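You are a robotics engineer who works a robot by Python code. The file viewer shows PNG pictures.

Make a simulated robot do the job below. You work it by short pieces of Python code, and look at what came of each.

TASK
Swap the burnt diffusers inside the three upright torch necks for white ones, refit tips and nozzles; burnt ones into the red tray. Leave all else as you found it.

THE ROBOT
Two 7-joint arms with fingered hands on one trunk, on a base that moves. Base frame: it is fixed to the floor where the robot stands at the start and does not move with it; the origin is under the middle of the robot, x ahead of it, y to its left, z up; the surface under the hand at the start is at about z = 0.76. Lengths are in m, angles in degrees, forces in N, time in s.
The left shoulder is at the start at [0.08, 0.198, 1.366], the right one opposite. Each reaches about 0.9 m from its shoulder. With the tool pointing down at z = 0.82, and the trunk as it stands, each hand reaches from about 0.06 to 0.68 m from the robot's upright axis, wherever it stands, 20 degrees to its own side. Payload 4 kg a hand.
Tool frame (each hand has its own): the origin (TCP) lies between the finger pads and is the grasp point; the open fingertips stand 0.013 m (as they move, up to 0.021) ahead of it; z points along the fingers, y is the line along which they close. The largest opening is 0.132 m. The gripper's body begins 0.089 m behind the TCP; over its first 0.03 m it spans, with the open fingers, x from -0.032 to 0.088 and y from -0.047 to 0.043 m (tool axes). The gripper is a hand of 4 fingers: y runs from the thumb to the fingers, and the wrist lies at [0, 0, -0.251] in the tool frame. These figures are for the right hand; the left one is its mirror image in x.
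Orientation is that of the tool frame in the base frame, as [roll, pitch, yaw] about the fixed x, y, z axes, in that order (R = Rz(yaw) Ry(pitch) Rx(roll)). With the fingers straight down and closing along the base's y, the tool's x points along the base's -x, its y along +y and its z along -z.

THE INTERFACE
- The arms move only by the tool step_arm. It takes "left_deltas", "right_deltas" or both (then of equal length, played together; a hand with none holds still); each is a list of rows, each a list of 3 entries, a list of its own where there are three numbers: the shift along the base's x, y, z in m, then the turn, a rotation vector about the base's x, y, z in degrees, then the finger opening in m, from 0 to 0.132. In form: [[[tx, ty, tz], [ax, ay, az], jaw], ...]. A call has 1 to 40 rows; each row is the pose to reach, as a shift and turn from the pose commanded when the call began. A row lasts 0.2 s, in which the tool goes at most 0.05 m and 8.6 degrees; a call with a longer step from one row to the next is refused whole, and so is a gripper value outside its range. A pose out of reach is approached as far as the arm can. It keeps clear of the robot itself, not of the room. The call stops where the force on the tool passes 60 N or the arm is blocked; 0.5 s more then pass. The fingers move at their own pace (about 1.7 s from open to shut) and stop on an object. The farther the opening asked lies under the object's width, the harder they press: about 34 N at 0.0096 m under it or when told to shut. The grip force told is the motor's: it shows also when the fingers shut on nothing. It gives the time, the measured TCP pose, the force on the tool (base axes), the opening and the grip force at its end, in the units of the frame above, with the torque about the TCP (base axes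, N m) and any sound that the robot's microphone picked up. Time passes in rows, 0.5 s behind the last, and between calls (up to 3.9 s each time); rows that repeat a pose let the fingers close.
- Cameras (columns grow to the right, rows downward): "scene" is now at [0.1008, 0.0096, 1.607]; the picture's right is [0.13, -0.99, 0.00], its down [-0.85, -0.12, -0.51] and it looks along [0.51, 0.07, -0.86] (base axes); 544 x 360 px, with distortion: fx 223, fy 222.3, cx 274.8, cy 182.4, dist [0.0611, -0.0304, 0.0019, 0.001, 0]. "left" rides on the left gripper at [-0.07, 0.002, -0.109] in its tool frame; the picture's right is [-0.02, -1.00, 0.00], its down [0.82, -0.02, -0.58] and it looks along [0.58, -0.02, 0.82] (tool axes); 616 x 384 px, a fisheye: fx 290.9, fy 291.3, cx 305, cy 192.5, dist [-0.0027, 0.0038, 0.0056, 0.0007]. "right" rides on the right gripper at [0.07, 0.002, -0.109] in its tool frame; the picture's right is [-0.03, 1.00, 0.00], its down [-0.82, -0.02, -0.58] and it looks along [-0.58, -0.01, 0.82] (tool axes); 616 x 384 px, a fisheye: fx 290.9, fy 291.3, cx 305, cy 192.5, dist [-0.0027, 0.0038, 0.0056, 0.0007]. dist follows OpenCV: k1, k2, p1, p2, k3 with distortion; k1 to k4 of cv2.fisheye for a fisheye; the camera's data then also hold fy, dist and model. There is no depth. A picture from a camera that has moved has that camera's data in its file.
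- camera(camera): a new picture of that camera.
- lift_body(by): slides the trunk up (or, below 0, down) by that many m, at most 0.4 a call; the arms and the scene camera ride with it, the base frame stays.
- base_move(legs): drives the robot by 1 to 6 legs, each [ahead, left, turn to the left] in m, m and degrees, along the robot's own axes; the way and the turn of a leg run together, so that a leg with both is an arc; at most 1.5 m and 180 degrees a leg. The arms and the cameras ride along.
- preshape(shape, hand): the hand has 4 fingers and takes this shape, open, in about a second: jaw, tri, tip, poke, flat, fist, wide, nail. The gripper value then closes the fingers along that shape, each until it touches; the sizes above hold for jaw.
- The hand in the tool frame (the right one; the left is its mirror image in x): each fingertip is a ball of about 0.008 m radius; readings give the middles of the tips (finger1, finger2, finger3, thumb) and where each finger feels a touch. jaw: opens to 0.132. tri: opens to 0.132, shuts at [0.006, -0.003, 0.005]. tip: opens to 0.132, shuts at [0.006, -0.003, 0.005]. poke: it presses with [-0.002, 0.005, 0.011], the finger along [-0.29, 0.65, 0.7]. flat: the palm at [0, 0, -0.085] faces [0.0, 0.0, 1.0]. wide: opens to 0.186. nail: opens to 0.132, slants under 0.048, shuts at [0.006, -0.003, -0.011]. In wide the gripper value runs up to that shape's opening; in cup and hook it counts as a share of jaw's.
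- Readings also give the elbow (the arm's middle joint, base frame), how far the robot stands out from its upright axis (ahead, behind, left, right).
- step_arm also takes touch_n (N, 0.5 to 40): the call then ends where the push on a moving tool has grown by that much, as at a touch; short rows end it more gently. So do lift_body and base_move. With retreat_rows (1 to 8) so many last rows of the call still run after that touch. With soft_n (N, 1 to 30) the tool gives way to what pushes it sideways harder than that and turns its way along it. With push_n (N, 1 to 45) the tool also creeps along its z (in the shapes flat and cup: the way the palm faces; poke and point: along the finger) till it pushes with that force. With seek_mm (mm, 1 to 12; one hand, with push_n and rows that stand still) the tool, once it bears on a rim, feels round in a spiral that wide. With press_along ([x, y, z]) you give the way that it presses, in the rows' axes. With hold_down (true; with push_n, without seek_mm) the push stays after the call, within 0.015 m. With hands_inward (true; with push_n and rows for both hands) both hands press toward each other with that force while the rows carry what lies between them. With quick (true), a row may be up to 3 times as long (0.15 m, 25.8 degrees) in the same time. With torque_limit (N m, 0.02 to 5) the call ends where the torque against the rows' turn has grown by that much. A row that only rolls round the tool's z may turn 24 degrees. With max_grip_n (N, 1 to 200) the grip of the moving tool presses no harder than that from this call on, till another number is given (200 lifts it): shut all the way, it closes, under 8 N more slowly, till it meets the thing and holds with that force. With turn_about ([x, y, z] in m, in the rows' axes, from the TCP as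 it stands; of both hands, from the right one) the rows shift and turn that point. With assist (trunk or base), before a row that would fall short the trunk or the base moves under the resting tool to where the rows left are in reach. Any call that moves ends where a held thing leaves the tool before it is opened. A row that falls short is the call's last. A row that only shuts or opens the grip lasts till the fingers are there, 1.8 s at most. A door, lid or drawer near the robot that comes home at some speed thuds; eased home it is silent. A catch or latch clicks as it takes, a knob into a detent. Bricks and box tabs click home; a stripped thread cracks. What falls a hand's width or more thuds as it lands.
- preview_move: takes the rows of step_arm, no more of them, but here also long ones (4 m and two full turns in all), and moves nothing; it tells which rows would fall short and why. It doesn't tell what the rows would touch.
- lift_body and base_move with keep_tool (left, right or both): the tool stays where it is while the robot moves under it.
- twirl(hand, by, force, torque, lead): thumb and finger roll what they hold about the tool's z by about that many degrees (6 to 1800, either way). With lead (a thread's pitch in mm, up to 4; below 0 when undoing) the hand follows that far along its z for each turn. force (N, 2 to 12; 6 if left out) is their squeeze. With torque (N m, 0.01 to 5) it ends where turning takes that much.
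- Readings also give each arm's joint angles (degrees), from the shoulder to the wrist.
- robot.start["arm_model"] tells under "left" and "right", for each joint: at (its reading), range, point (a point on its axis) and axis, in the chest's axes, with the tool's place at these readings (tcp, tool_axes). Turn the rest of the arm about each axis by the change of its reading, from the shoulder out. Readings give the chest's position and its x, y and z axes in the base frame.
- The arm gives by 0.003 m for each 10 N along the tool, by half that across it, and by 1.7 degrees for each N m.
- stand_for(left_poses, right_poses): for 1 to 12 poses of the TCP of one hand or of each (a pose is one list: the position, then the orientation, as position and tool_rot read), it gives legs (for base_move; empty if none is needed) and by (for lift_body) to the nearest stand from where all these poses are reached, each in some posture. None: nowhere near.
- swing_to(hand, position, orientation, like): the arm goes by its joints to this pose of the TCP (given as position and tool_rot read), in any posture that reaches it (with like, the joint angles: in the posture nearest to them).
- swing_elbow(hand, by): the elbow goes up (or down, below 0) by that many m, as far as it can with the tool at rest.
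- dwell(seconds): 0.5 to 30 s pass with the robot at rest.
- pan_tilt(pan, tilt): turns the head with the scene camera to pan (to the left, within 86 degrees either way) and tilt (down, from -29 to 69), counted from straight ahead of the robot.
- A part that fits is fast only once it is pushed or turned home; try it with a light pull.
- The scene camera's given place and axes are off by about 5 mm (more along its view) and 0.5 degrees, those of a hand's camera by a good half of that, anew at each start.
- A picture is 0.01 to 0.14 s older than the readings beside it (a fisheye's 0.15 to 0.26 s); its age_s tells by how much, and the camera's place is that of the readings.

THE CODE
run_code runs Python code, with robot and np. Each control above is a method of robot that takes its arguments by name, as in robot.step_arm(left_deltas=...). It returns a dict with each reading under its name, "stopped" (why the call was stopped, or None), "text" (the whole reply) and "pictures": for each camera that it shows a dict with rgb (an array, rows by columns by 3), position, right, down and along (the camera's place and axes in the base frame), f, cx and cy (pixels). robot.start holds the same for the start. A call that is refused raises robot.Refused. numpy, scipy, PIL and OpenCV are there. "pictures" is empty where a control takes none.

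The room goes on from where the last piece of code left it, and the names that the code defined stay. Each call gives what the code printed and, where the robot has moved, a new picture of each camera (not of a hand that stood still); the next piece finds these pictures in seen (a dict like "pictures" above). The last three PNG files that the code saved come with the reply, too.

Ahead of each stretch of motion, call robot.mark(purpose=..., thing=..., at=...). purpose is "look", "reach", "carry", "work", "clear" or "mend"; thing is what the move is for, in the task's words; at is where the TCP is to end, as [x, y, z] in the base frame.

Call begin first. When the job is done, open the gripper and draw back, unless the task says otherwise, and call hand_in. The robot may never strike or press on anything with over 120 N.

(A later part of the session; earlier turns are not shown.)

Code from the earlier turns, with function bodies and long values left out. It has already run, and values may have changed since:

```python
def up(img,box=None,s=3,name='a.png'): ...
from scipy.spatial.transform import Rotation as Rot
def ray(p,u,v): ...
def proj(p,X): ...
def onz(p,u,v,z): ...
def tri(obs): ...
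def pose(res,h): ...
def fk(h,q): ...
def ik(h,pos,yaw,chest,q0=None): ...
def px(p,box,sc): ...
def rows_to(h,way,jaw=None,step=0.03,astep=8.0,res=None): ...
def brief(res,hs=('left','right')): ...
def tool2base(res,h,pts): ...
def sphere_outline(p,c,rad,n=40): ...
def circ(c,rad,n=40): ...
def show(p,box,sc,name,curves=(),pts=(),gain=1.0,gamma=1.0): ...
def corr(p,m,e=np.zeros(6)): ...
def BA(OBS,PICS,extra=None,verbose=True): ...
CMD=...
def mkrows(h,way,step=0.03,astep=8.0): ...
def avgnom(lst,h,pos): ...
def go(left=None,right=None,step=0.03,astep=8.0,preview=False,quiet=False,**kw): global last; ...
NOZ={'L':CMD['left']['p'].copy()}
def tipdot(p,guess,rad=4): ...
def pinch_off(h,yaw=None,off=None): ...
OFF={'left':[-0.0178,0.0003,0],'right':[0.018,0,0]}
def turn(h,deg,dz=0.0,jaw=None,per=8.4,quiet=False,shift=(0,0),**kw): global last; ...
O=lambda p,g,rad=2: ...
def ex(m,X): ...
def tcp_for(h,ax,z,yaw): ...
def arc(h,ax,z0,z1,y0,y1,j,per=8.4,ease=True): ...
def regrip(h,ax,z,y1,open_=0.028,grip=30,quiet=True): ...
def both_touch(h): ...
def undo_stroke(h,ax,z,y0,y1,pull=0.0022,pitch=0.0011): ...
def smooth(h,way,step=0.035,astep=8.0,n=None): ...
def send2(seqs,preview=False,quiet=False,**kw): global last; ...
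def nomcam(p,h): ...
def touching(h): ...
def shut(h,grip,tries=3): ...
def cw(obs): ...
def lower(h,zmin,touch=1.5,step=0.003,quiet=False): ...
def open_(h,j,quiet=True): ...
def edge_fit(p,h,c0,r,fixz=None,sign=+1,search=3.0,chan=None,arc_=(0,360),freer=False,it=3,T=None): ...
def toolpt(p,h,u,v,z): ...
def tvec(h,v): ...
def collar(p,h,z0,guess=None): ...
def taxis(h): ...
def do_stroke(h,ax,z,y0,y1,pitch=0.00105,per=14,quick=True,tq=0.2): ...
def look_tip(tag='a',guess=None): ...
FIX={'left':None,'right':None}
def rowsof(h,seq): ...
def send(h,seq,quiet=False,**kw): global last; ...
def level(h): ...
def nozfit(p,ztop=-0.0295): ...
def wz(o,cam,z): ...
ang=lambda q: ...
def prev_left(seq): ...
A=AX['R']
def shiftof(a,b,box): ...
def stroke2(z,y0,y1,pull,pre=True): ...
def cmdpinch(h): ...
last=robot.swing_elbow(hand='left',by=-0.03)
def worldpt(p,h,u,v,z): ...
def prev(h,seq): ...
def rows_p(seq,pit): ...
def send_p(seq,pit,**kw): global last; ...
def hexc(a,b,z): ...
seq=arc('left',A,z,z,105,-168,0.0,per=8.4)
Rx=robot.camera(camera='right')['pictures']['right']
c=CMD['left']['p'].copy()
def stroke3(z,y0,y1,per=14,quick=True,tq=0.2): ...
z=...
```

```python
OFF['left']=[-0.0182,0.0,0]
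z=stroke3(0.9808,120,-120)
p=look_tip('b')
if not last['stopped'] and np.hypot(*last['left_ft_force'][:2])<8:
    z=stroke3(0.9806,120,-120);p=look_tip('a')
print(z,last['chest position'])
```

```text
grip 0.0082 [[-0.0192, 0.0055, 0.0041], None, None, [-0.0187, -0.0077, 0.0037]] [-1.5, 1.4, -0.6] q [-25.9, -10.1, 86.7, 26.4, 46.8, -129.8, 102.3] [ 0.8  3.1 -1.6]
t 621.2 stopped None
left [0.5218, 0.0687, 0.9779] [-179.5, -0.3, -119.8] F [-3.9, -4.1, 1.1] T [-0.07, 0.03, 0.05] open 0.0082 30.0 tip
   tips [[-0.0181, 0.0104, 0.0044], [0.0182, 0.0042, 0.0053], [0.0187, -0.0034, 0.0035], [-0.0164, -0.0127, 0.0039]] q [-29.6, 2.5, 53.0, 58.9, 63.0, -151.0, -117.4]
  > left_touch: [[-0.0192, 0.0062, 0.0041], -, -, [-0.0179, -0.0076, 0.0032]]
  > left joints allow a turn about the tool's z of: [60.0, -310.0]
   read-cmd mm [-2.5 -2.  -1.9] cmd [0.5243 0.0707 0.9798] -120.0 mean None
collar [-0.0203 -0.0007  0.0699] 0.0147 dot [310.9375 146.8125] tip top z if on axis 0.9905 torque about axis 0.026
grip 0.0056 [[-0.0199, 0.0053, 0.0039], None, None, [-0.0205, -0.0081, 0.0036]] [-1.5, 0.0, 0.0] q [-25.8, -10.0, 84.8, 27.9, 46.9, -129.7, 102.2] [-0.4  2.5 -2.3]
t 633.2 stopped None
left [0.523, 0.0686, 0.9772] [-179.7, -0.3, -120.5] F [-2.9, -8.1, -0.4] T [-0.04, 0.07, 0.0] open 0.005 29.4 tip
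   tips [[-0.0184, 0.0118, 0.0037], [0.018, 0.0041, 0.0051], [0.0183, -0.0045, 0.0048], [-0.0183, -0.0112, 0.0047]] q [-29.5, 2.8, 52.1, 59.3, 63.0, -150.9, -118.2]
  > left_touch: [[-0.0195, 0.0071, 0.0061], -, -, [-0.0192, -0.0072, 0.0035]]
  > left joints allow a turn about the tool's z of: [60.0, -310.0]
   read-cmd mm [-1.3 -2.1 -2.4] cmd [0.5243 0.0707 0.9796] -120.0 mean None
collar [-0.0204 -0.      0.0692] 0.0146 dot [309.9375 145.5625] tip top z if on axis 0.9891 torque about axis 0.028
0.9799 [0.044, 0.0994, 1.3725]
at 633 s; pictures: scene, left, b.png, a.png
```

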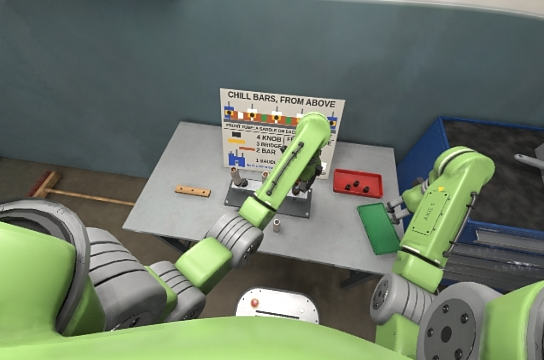

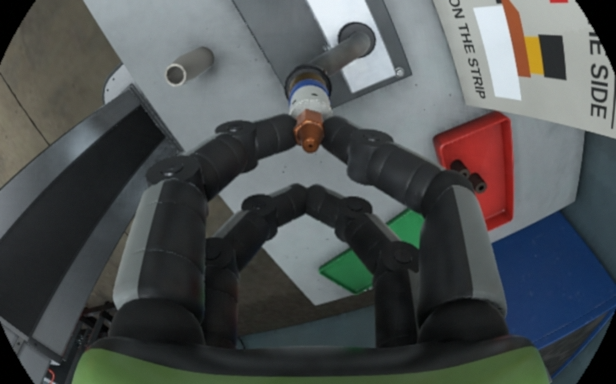

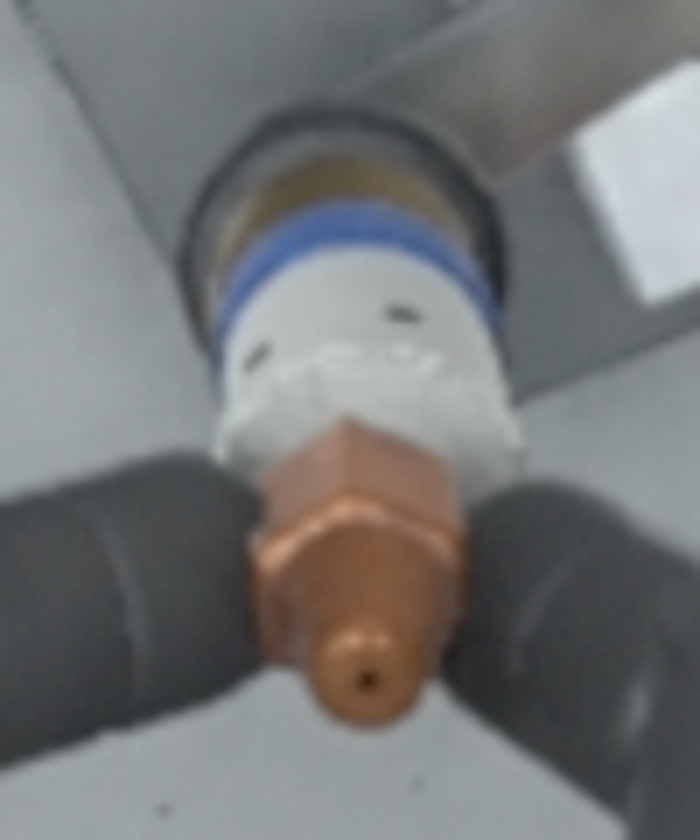

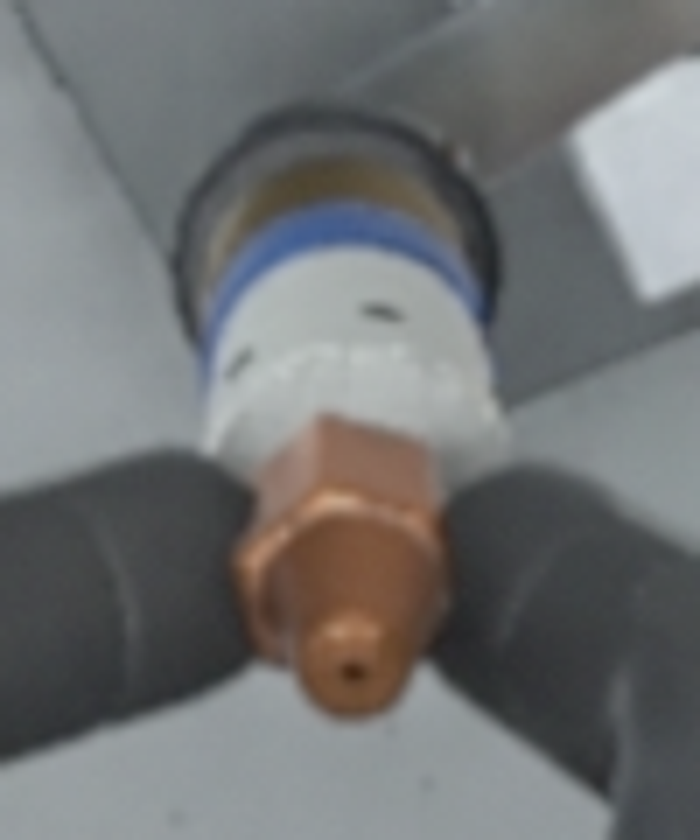

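```python
print(cmdpinch('left'),CMD['left']['p'])
OFF['left']=[-0.0174,0.0,0]
c=CMD['left']['p'].copy();c[2]=0.9803
seq=[(c,-120,0.028)]*3+arc('left',A,0.9803,0.9803,-120,132,0.028,per=20);seq[-1]=(seq[-1][0],132,0.022)
r=send('left',seq+[seq[-1]],quick=True)
p=look_tip()
Rx=robot.camera(camera='right')['pictures']['right'];show(Rx,(535,260,616,335),11,'c.png',gamma=0.7)
```

```text
[0.524  0.0714 0.9781] [0.5243 0.0707 0.9796]
t 639.3 stopped None
left [0.5215, 0.1003, 0.9786] [-179.7, -0.3, 131.8] F [-0.4, -0.3, -1.0] T [0.0, 0.01, 0.0] open 0.022 0.2 tip
   tips [[-0.0175, 0.0178, 0.0057], [0.0179, 0.018, 0.0051], [0.0176, -0.0189, 0.005], [-0.0184, -0.0176, 0.0046]] q [-26.4, -10.5, 86.3, 27.0, 47.1, -129.7, 115.0]
  > left joints allow a turn about the tool's z of: [310.0, -60.0]
   read-cmd mm [-0.3  0.9 -1.7] cmd [0.5218 0.0994 0.9803] 132 mean None
collar [-0.019   0.0008  0.0706] 0.0144 dot [307.6875 148.8125] tip top z if on axis 0.9904 torque about axis 0.009
at 639 s; pictures: scene, left, a.png, c.png
```

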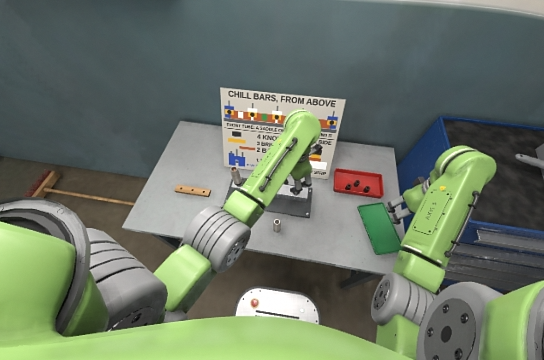

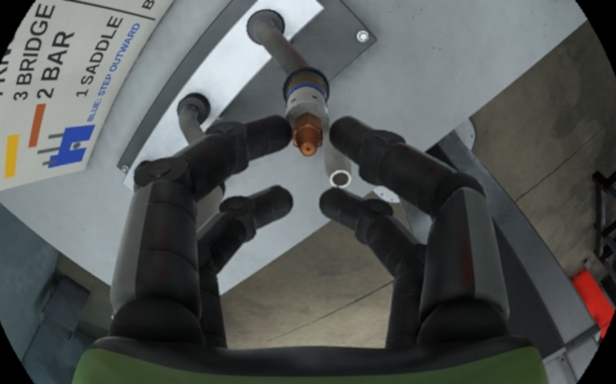

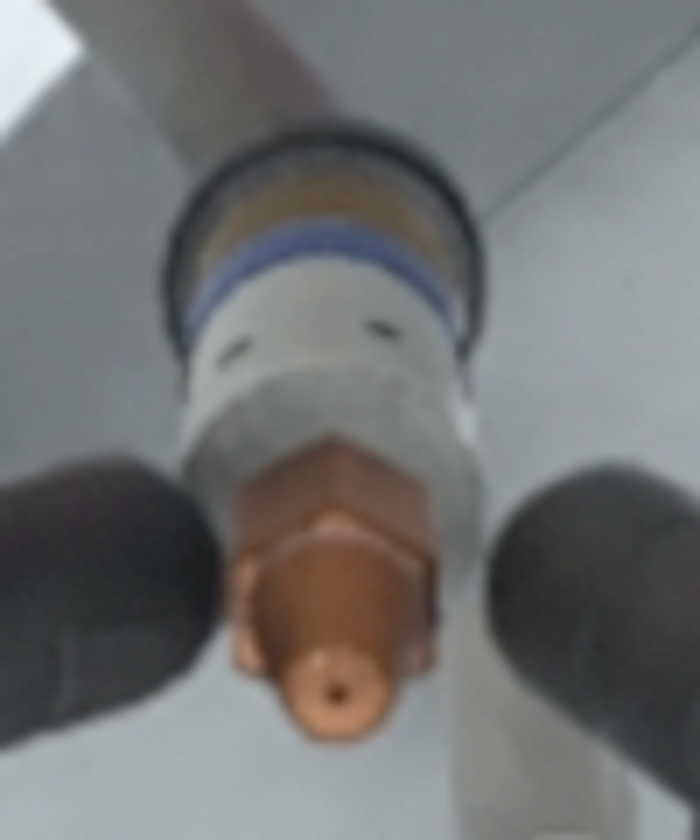

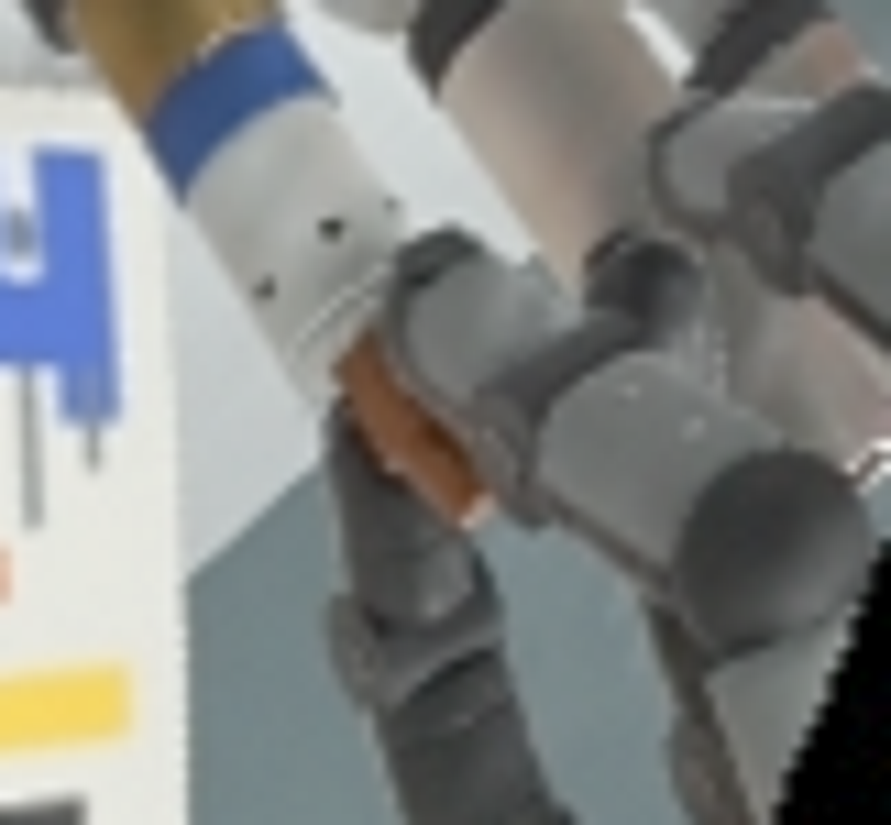

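```python
OFF['left']=[-0.0172,0.0001,0]
c=tcp_for('left',A,0.9803,132)
send('left',[(c,132,0.0)]*2,max_grip_n=30,quiet=True)
if not touching('left') or last['left_finger_force']<20: send('left',[(c,132,0.0)]*2,quiet=True)
assert touching('left');print(last['left_touch'],last['left_ft_force'],last['left_finger_force'])
seq=arc('left',A,0.9803,0.9794,132,-155,0.0,per=8.4);print(len(seq))
r=send('left',seq,torque_limit=0.15)
p=look_tip()
Rx=robot.camera(camera='right')['pictures']['right'];show(Rx,(535,260,616,335),11,'c.png',gamma=0.7)
```

```text
[[-0.0188, 0.0072, 0.0047], None, None, [-0.0181, -0.0071, 0.0052]] [0.3, -0.3, 0.1] 30.2
37
t 647.4 stopped stopped in row 31 (left hand): the torque grew by the amount asked; the commanded pose is now the measured one
left [0.5274, 0.0691, 0.9775] [-180.0, -0.5, -110.3] F [-0.2, -0.4, -0.3] T [0.06, 0.11, 0.06] open 0.0073 30.3 tip
   tips [[-0.0178, 0.012, 0.0038], [0.0172, 0.0048, 0.004], [0.0177, -0.0044, 0.0045], [-0.0191, -0.0121, 0.0041]] q [-29.5, 3.9, 51.4, 58.4, 62.5, -150.2, -108.7]
  > left_touch: [[-0.0185, 0.0078, 0.0078], -, -, [-0.0187, -0.0068, 0.0036]]
  > left joints allow a turn about the tool's z of: [70.0, -300.0]
  > stopped in row 31 (left hand): the torque grew by the amount asked; the commanded pose is now the measured one
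   read-cmd mm [0. 0. 0.] cmd [0.5274 0.0691 0.9775] -110.29999999999998 mean None
collar [-0.0189 -0.0003  0.0695] 0.0145 dot [309.6875 149.4375] tip top z if on axis 0.9897 torque about axis 0.059
at 647 s; pictures: scene, left, a.png, c.png
```

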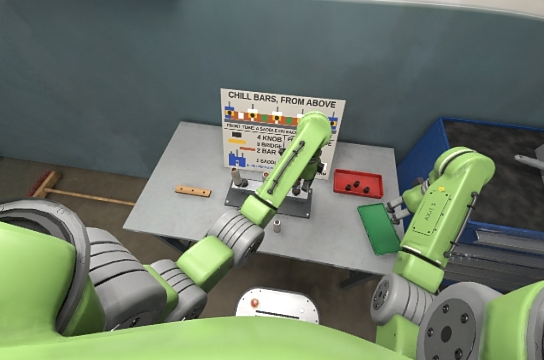

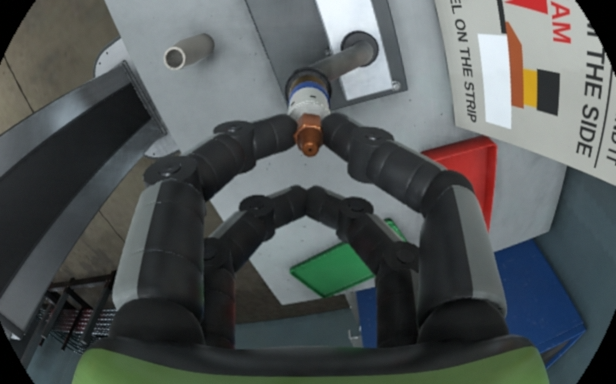

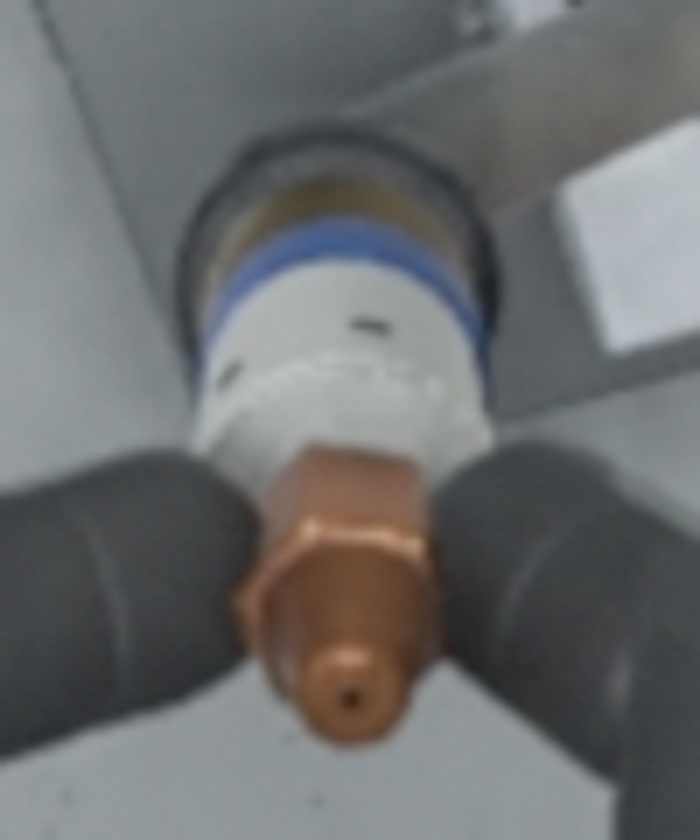

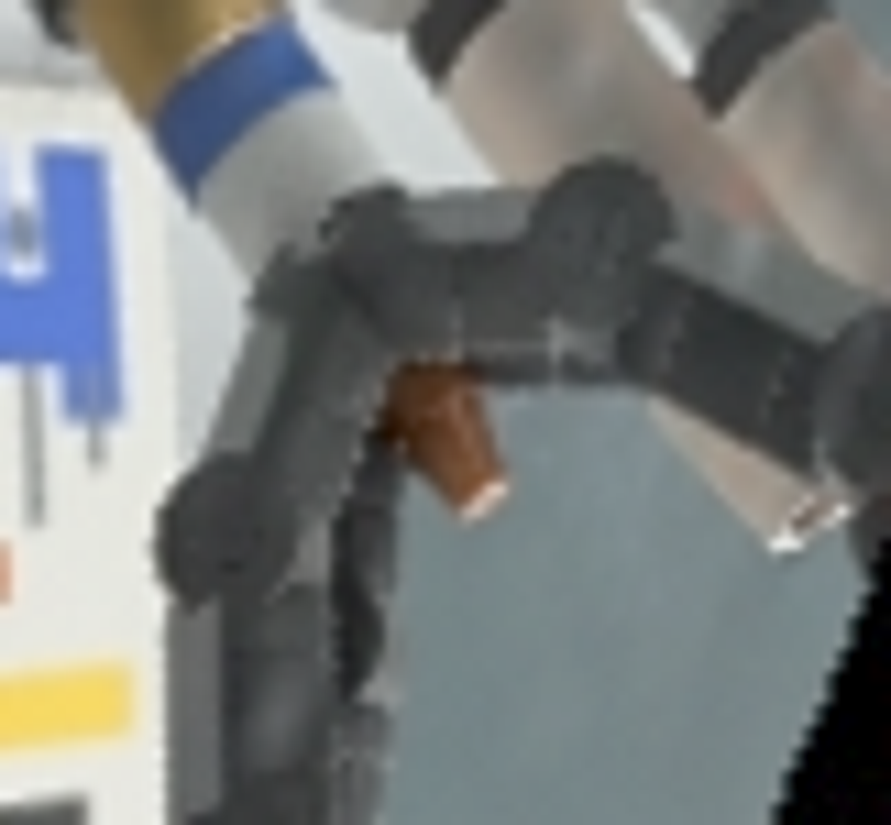

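```python
c=CMD['left']['p'].copy();y0=CMD['left']['yaw'];ax=c[:2]+pinch_off('left')[:2]
seq=arc('left',ax,c[2]+0.0005,c[2]+0.0005,y0,y0-10,0.0,per=3.4,ease=False)
r=send('left',seq+[seq[-1]]*2,torque_limit=0.2)
p=look_tip()
```

```text
t 649.3 stopped None
left [0.5238, 0.0705, 0.9769] [180.0, -0.5, -119.9] F [1.8, 0.7, -0.5] T [-0.03, 0.1, 0.14] open 0.0073 30.4 tip
   tips [[-0.0178, 0.011, 0.0037], [0.0172, 0.0048, 0.004], [0.0177, -0.0044, 0.0045], [-0.0209, -0.0117, 0.0041]] q [-29.4, 3.5, 50.7, 60.2, 64.0, -152.0, -116.8]
  > left_touch: [[-0.0171, 0.0081, 0.0072], -, -, [-0.0187, -0.007, 0.0047]]
  > left joints allow a turn about the tool's z of: [60.0, -310.0]
   read-cmd mm [-0.9  0.1 -1.1] cmd [0.5247 0.0704 0.978 ] -120.29999999999998 mean [2.63, 0.65, -0.15]
collar [-0.0185 -0.0003  0.0689] 0.0145 dot [309.6875 150.9375] tip top z if on axis 0.9895 torque about axis 0.161
at 649 s; pictures: scene, left, a.png
```

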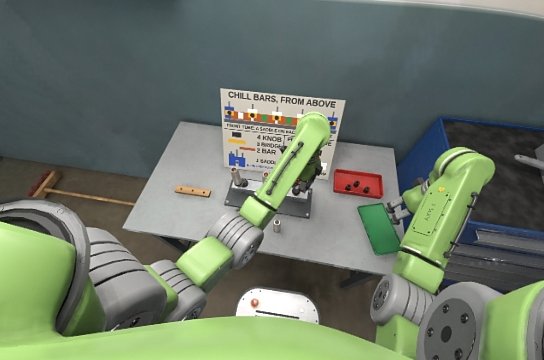

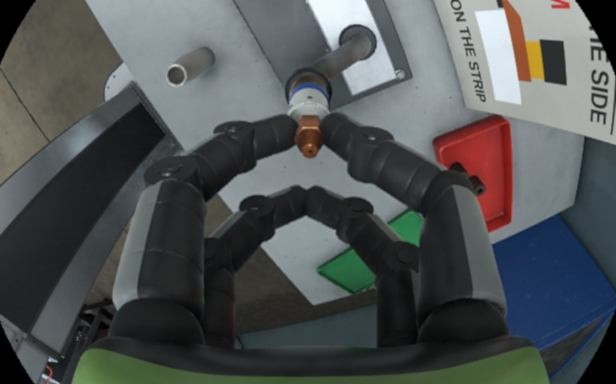

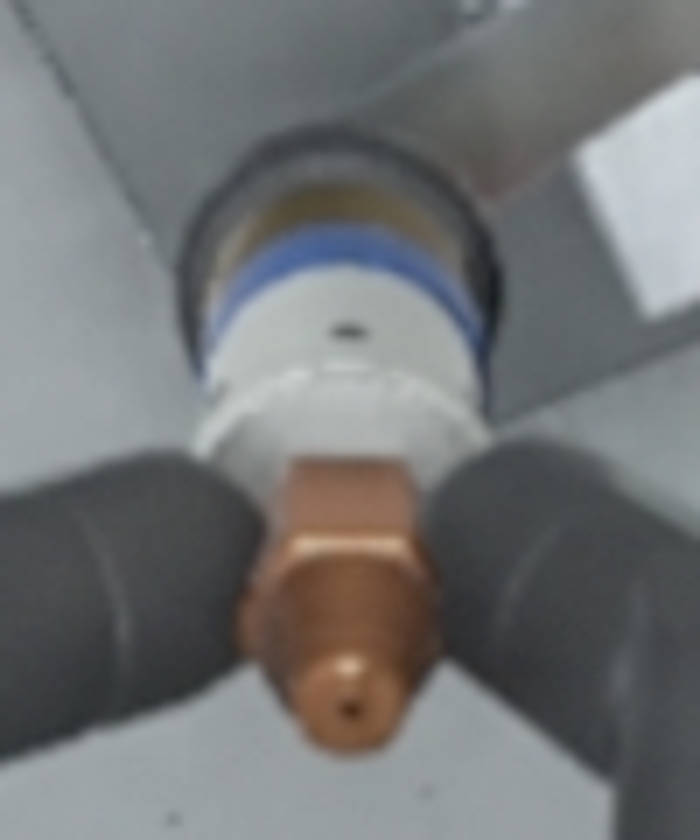

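```python
OFF['left']=[-0.0183,0.0002,0]
robot.mark(purpose='clear',thing='right tip',at=[0.52,0.075,1.012])
open_('left',0.03);brief(last,('left',));print(cmdpinch('left'),CMD['left'])
assert last['left_opening']>0.024
p=look_tip()
print(level('left'))
```

```text
t 650.6 stopped None
left [0.5241, 0.0703, 0.9795] [-179.8, -0.5, -120.2] F [0.1, -0.3, -0.2] T [0.0, -0.01, 0.03] open 0.0293 0.1 tip
   tips [[-0.0189, 0.0228, 0.0048], [0.0171, 0.0215, 0.005], [0.0177, -0.0216, 0.0042], [-0.0191, -0.023, 0.0065]] q [-29.4, 3.6, 50.6, 60.4, 63.9, -152.0, -117.0]
  > left joints allow a turn about the tool's z of: [60.0, -310.0]
[0.5235 0.0698 0.9781] {'p': array([0.5247, 0.0704, 0.978 ]), 'j': 0.03, 'yaw': np.float64(-120.29999999999998)}
collar [-0.018  -0.0003  0.0715] 0.0146 dot [309.8125 149.1875] tip top z if on axis 0.9896 torque about axis 0.034
[ 0.5327 -0.0791 -0.1009]
at 651 s; pictures: scene, left, a.png
```

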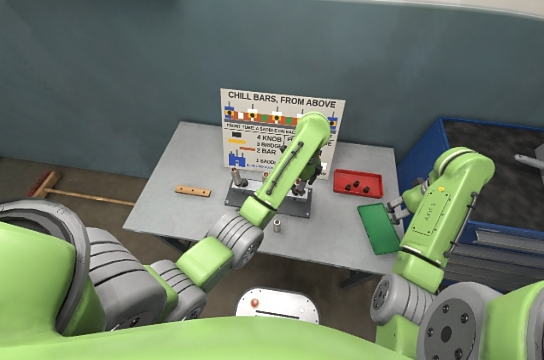

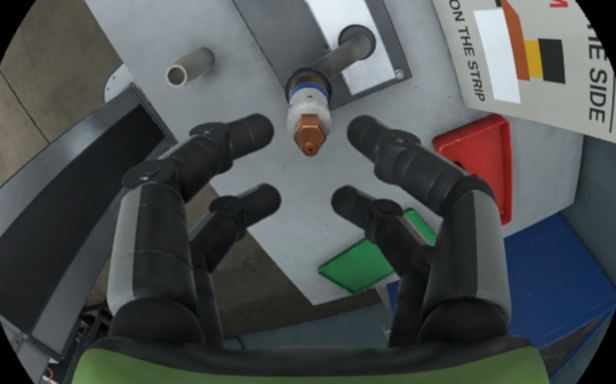

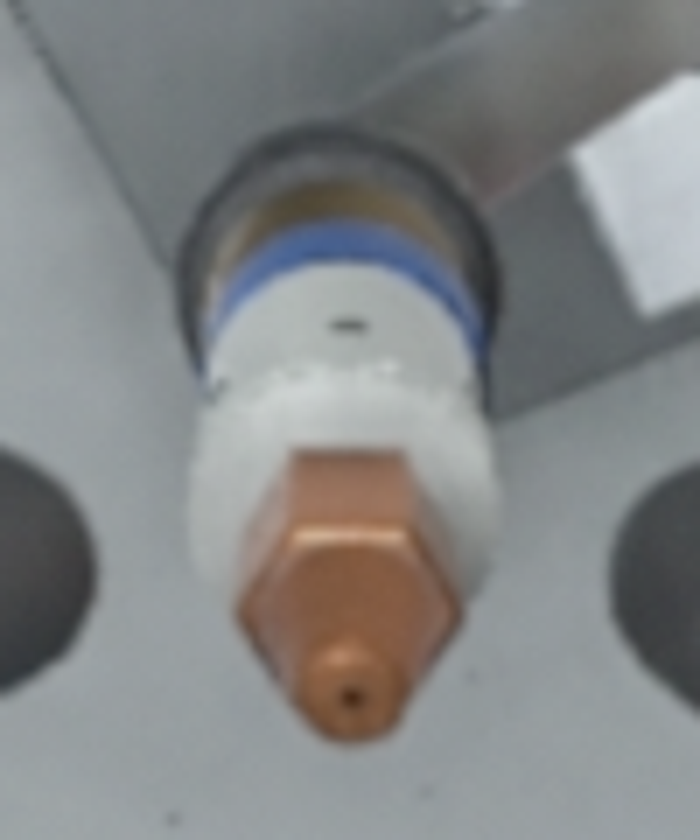

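```python
CMD['left']['p']=np.array([0.5237,0.0699,0.9790])
FIX['left']=Rot.from_rotvec(0.8*FIX['left'].as_rotvec())
N=NOZ['R'];c=CMD['left']['p'].copy();y0=CMD['left']['yaw']
robot.mark(purpose='reach',thing='right nozzle on the bench',at=[float(N[0]),float(N[1]),0.809])
seq=[(c+[0,0,0.009],y0,0.03),(c+[0,0,0.024],y0,0.032)]
CM=dict(CMD['left']);CMD['left']=dict(p=seq[-1][0],yaw=y0,j=0.032)
seq+=smooth('left',[([c[0]-0.006,c[1]+0.003,1.016],-108,0.034),([0.475,0.10,1.012],-55,0.04),([0.452,0.13,0.94],-8,0.046),([N[0],N[1],0.878],0,0.046),([N[0],N[1],0.858],0,0.046)],step=0.036,astep=14)
CMD['left']=CM
seq+=[seq[-1]]
for s in seq: print(np.round(s[0],3),round(s[1],1))
assert prev('left',seq)
r=send('left',seq,quick=True)
p=robot.camera(camera='left')['pictures']['left'];z0=last['left_position'][2];zt=z0-0.8405
g=proj(nomcam(p,'left'),np.array([[-0.0187,0,zt]]))[0]
ci,ri,e=edge_fit(p,'left',[-0.0187,0,zt],0.0087,fixz=zt,freer=True,sign=-1,search=6,it=4)
print(ci,ri,e)
T=nomcam(p,'left');show(p,(250,40,370,180),6,'a.png',[proj(T,circ(ci,ri))],gamma=0.7)
```

```text
[0.524 0.07  0.988] -120.3
[0.524 0.07  1.003] -120.3
[0.52  0.072 1.01 ] -113.3
[0.511 0.077 1.015] -99.3
[0.499 0.085 1.014] -85.2
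[0.488 0.092 1.013] -71.2
[0.477 0.099 1.012] -57.2
[0.469 0.108 0.994] -43.2
[0.462 0.117 0.972] -29.1
[0.455 0.125 0.951] -15.1
[0.451 0.134 0.923] -5.8
[0.449 0.142 0.888] -1.2
[0.448 0.144 0.868] 0.0
[0.448 0.144 0.86 ] 0.0
[0.448 0.144 0.858] 0.0
[0.448 0.144 0.858] 0.0
16 ['every row is in reach']
t 654.0 stopped None
left [0.4472, 0.1465, 0.8576] [-179.7, -0.2, 0.1] F [0.2, 0.2, 0.5] T [0.05, 0.01, -0.03] open 0.044 0.0 tip
   tips [[-0.0178, 0.0297, 0.0055], [0.0182, 0.0311, 0.0053], [0.018, -0.0311, 0.0058], [-0.0199, -0.0311, 0.0053]] q [-25.6, -30.4, 71.6, 53.2, 38.1, -115.6, -25.9]
  > left joints allow a turn about the tool's z of: [150.0, -200.0]
   read-cmd mm [-1.3  2.  -0.4] cmd [0.4485 0.1445 0.858 ] 0.0 mean None
[-0.0185  0.0012  0.0171] 0.008932341178905883 0.4276298342320087
at 654 s; pictures: scene, left, a.png
```

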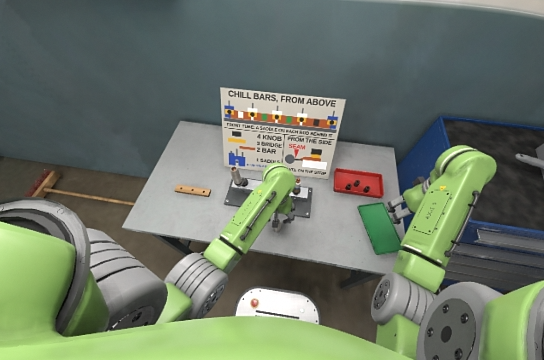

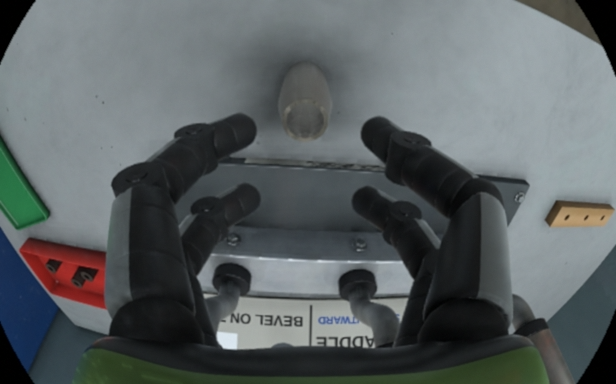

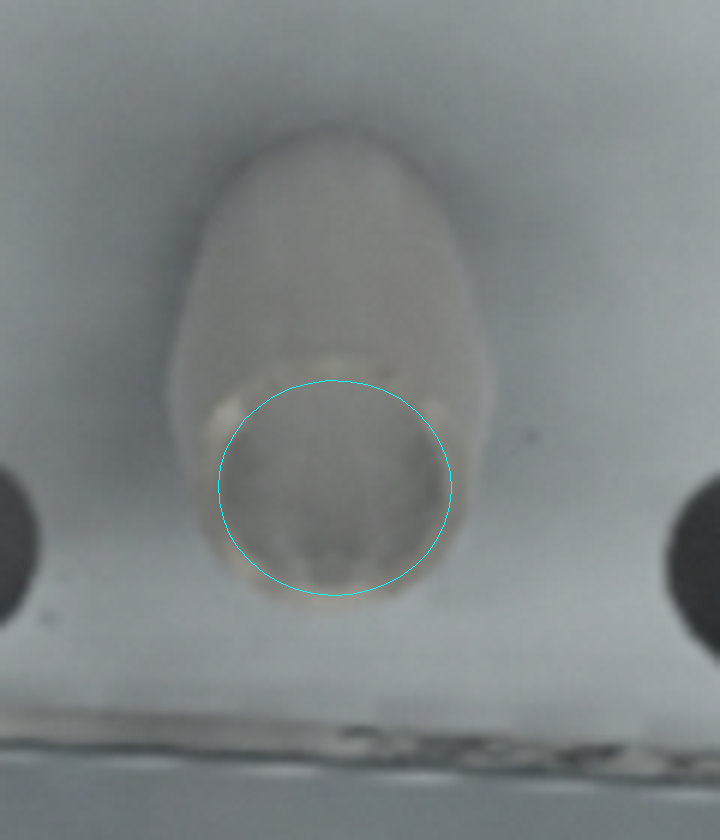

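```python
Ng=np.array([N[0]-0.0004,N[1]-0.0003,0.8085])
r=send('left',[(np.array([Ng[0],Ng[1],z]),0,0.046) for z in (0.85,0.836,0.822,0.812,0.8085,0.8085)],touch_n=4)
p=robot.camera(camera='left')['pictures']['left'];z0=last['left_position'][2]
for zt in (-0.030,-0.032):
    ci,ri,e=edge_fit(p,'left',[-0.0187,0,zt],0.0087,fixz=zt,freer=True,sign=-1,search=6,it=4);print(ci,ri,e)
T=nomcam(p,'left');show(p,(250,60,370,220),6,'a.png',[proj(T,circ(ci,ri))],gamma=0.7)
```

```text
t 656.6 stopped None
left [0.4481, 0.1467, 0.8077] [-179.7, -0.1, 0.1] F [0.4, 0.8, -0.8] T [-0.01, 0.04, -0.03] open 0.044 0.1 tip
   tips [[-0.0178, 0.0297, 0.0055], [0.0182, 0.0311, 0.0053], [0.018, -0.0311, 0.0058], [-0.0199, -0.0311, 0.0053]] q [-25.6, -26.1, 63.6, 50.5, 33.5, -106.5, -30.6]
  > left joints allow a turn about the tool's z of: [140.0, -210.0]
   read-cmd mm [ 0.   2.5 -0.8] cmd [0.4481 0.1442 0.8085] 0 mean None
[-0.0174  0.0004 -0.03  ] 0.009832495844924613 0.2590577299232727
[-0.0179  0.0015 -0.032 ] 0.008572148529938005 0.04227601871495231
at 657 s; pictures: scene, left, a.png
```

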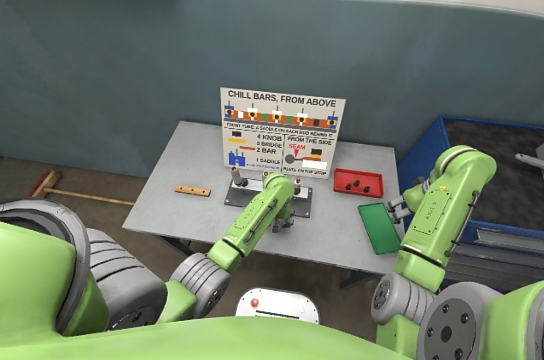

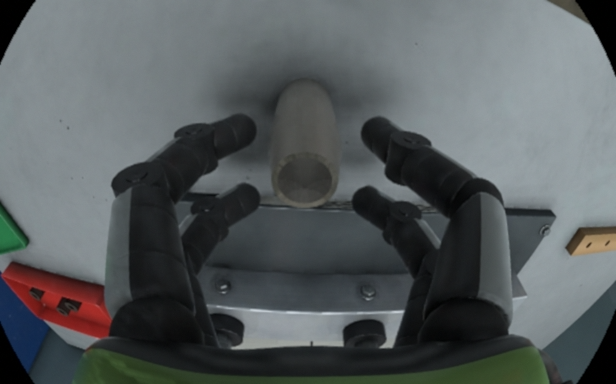

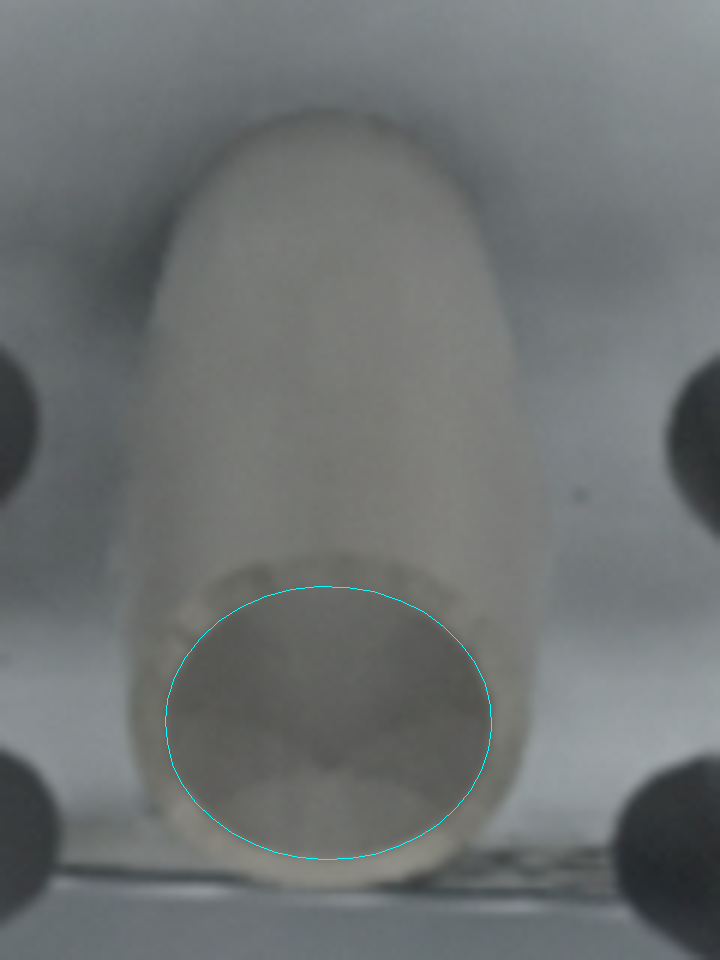

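```python
Ng=Ng+[0.0009,-0.0010,0]
send('left',[(Ng,0,0.036),(Ng,0,0.0),(Ng,0,0.0),(Ng,0,0.0)],max_grip_n=30,quiet=True)
if not touching('left') or last['left_finger_force']<20: shut('left',30)
brief(last,('left',));assert touching('left') and last['left_opening']>0.010
Hn=np.array([A[0]+0.0185,A[1]-0.0008,1.048])
robot.mark(purpose='carry',thing='right nozzle onto its neck',at=[float(Hn[0]),float(Hn[1]),0.96])
r=send('left',[(Ng+[0,0,dz],0,0.0) for dz in (0.005,0.015)],quiet=True)
assert touching('left') and not r['stopped']
seq=smooth('left',[([Ng[0],Ng[1],0.87],0,0.0),([0.452,0.135,0.95],0,0.0),([0.478,0.115,1.04],0,0.0),([0.515,0.098,1.06],0,0.0),([Hn[0]-0.004,Hn[1]+0.001,1.057],0,0.0),(Hn,0,0.0)],step=0.032)
seq+=[seq[-1]]
assert prev('left',seq)
r=send('left',seq)
p=robot.camera(camera='left')['pictures']['left'];z0=last['left_position'][2]
def nozfit2(p,ztop=-0.031):
    best=None
    for x in (-0.015,-0.018,-0.021):
        ci,ri,e1=edge_fit(p,'left',[x,0.0005,ztop],0.0087,fixz=ztop,freer=True,sign=-1,search=4)
        if best is None or e1<best[2]: best=(ci,ri,e1)
    ci,ri,e1=best
    cb,rb,e2=edge_fit(p,'left',[ci[0],ci[1],ztop+0.08],0.0137,fixz=ztop+0.08,sign=0,arc_=(115,245),search=4)
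    return ci,ri,cb,e1,e2
ci,ri,cb,e1,e2=nozfit2(p);cc,rc,e3=collar(p,'left',z0)
print('mouth',ci,ri,'bottom',cb,'collar',cc,rc,e1,e2,e3)
T=nomcam(p,'left');show(p,(250,40,370,220),6,'a.png',[proj(T,circ(ci,ri)),proj(T,circ(cb,0.0137)),proj(T,circ(cc,rc))],gamma=0.7)
Rx=robot.camera(camera='right')['pictures']['right'];show(Rx,(500,230,616,345),8,'c.png',gamma=0.7)
```

```text
t 659.0 stopped None
left [0.4481, 0.1468, 0.8074] [-179.7, -0.2, 0.1] F [-1.2, 0.0, 0.2] T [-0.05, -0.01, -0.01] open 0.0162 29.9 tip
   tips [[-0.0178, 0.0216, 0.0058], [0.0174, 0.0048, 0.0031], [0.0183, -0.0054, 0.0024], [-0.0192, -0.0169, 0.0046]] q [-25.6, -26.1, 63.5, 50.5, 33.4, -106.4, -30.6]
  > left_touch: [[-0.0194, 0.0161, 0.0055], -, -, [-0.018, -0.0129, 0.0046]]
  > left joints allow a turn about the tool's z of: [140.0, -210.0]
   mean [-0.09, 0.04, -0.07]
t 659.0 stopped None
left [0.4481, 0.1468, 0.8074] [-179.7, -0.2, 0.1] F [-1.2, 0.0, 0.2] T [-0.05, -0.01, -0.01] open 0.0162 29.9 tip
   tips [[-0.0178, 0.0216, 0.0058], [0.0174, 0.0048, 0.0031], [0.0183, -0.0054, 0.0024], [-0.0192, -0.0169, 0.0046]] q [-25.6, -26.1, 63.5, 50.5, 33.4, -106.4, -30.6]
  > left_touch: [[-0.0194, 0.0161, 0.0055], -, -, [-0.018, -0.0129, 0.0046]]
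  > left joints allow a turn about the tool's z of: [140.0, -210.0]
14 ['every row is in reach']
t 663.0 stopped None
left [0.5523, 0.084, 1.0471] [-180.0, 0.0, 0.1] F [-0.1, 0.8, -1.3] T [0.0, 0.0, 0.02] open 0.0165 29.9 tip
   tips [[-0.0178, 0.0216, 0.0058], [0.0181, 0.0035, 0.0029], [0.0183, -0.0054, 0.0024], [-0.0192, -0.0169, 0.0046]] q [-26.5, 4.8, 74.0, 34.9, 62.1, -150.4, -1.2]
  > left_touch: [[-0.0198, 0.0158, 0.0042], -, -, [-0.0172, -0.0126, 0.0046]]
  > left joints allow a turn about the tool's z of: [180.0, -190.0]
   read-cmd mm [ 0.4 -1.7 -0.9] cmd [0.5519 0.0857 1.048 ] 0.0 mean None
mouth [-0.0173  0.0022 -0.031 ] 0.008789751398165348 bottom [-0.0188  0.0017  0.049 ] collar [-0.018  -0.001   0.1391] 0.014724012033252869 0.03139920512276913 0.14468065340216762 0.09916880532233605
at 663 s; pictures: scene, left, a.png, c.png
```

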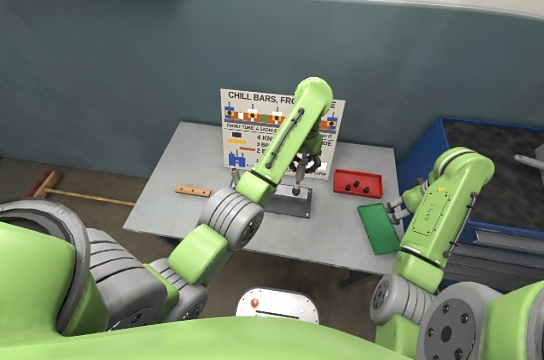

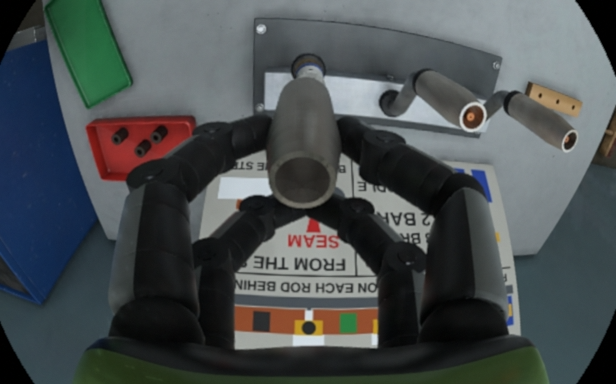

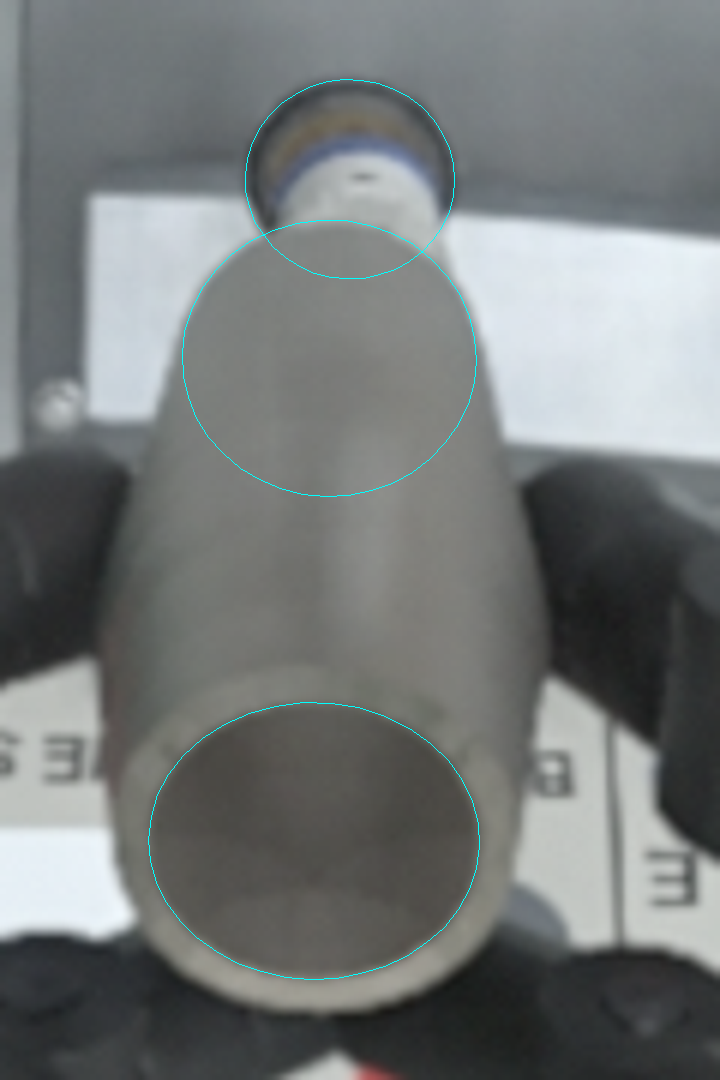

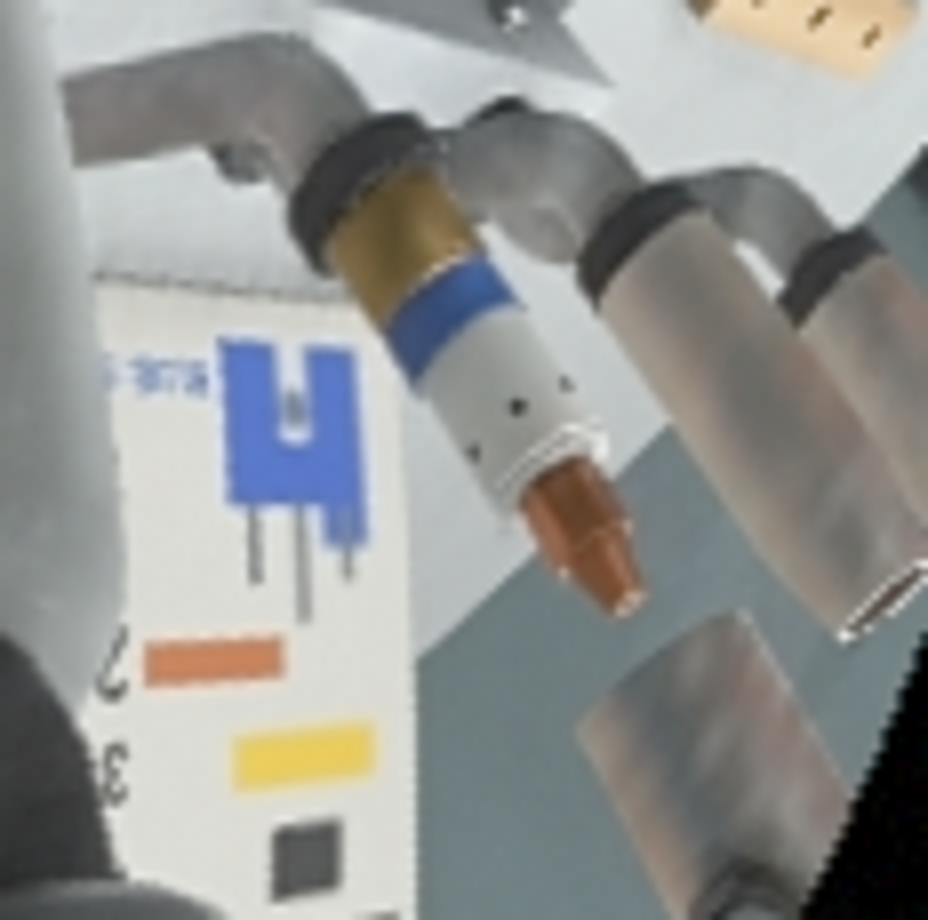

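```python
P=Hn+[0.0004,0.0020,0]
r=send('left',[(np.array([P[0],P[1],z]),0,0.0) for z in (1.046,1.041,1.036,1.033,1.033)],touch_n=4)
p=robot.camera(camera='left')['pictures']['left'];z0=last['left_position'][2]
ci,ri,cb,e1,e2=nozfit2(p);cc,rc,e3=collar(p,'left',z0)
print('mouth',ci,ri,'bottom',cb,'collar',cc,rc,e1,e2,e3)
T=nomcam(p,'left');show(p,(250,40,370,220),6,'a.png',[proj(T,circ(ci,ri)),proj(T,circ(cb,0.0137)),proj(T,circ(cc,rc))],gamma=0.7)
```

```text
t 664.2 stopped None
left [0.5535, 0.0877, 1.0339] [-180.0, -0.1, 0.1] F [0.7, -0.6, -0.4] T [0.03, -0.03, 0.01] open 0.0165 30.3 tip
   tips [[-0.0178, 0.0216, 0.0058], [0.0181, 0.0035, 0.0029], [0.0183, -0.0054, 0.0024], [-0.0192, -0.0169, 0.0046]] q [-26.2, 4.0, 71.8, 37.1, 60.4, -148.4, -3.2]
  > left_touch: [[-0.0193, 0.0159, 0.0055], -, -, [-0.0184, -0.0125, 0.0038]]
  > left joints allow a turn about the tool's z of: [180.0, -190.0]
   read-cmd mm [1.2 0.  0.9] cmd [0.5523 0.0877 1.033 ] 0 mean None
mouth [-0.0173  0.0022 -0.031 ] 0.008793761951750379 bottom [-0.019   0.0018  0.049 ] collar [-0.0193  0.0019  0.1259] 0.014596598443748745 0.032832207248745734 0.10618595004178139 0.08872401296982724
at 664 s; pictures: scene, left, a.png
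```

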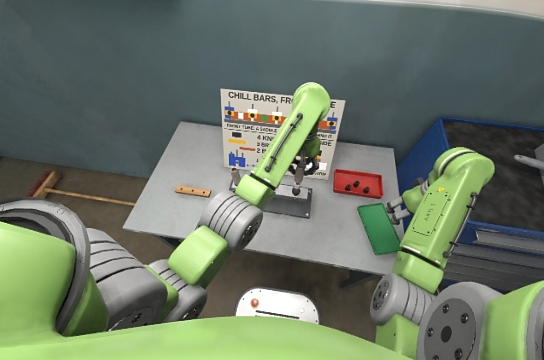

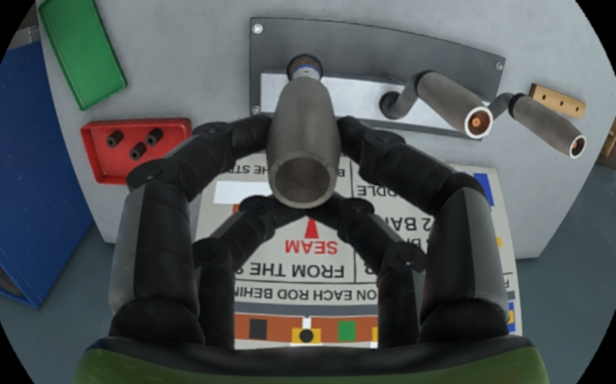

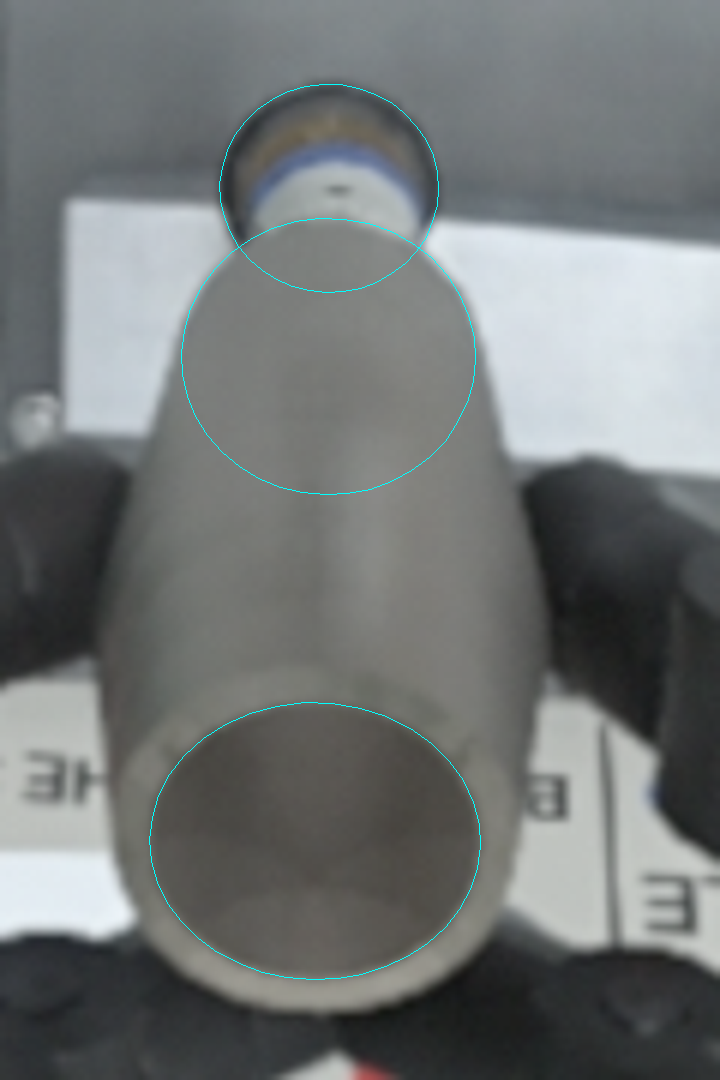

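```python
zs=[1.028,1.022]+list(np.arange(1.017,0.955,-0.005))
seq=[(np.array([P[0]-0.0008*np.clip((1.01-z)/0.04,0,1),P[1],z]),0,0.0) for z in zs]
r=send('left',seq,touch_n=4)
```

```text
t 667.6 stopped stopped in row 14 (left hand): the force on the tool changed by as much as was asked; the commanded pose now lies on the row's line, as far along as the tool got
left [0.5517, 0.0877, 0.9676] [-180.0, -0.1, 0.1] F [0.8, 0.3, -3.2] T [0.01, -0.04, -0.01] open 0.0167 29.9 tip
   tips [[-0.0178, 0.0216, 0.0058], [0.0181, 0.0035, 0.0029], [0.0183, -0.0054, 0.0024], [-0.0192, -0.0169, 0.0046]] q [-26.3, 3.1, 60.6, 43.6, 51.5, -136.8, -12.0]
  > left_touch: [[-0.0192, 0.0173, 0.0044], -, -, [-0.0178, -0.0128, 0.0046]]
  > left joints allow a turn about the tool's z of: [180.0, -190.0]
  > stopped in row 14 (left hand): the force on the tool changed by as much as was asked; the commanded pose now lies on the row's line, as far along as the tool got
   read-cmd mm [0.2 0.  0. ] cmd [0.5515 0.0877 0.9676] 0 mean None
at 668 s; pictures: scene, left
```

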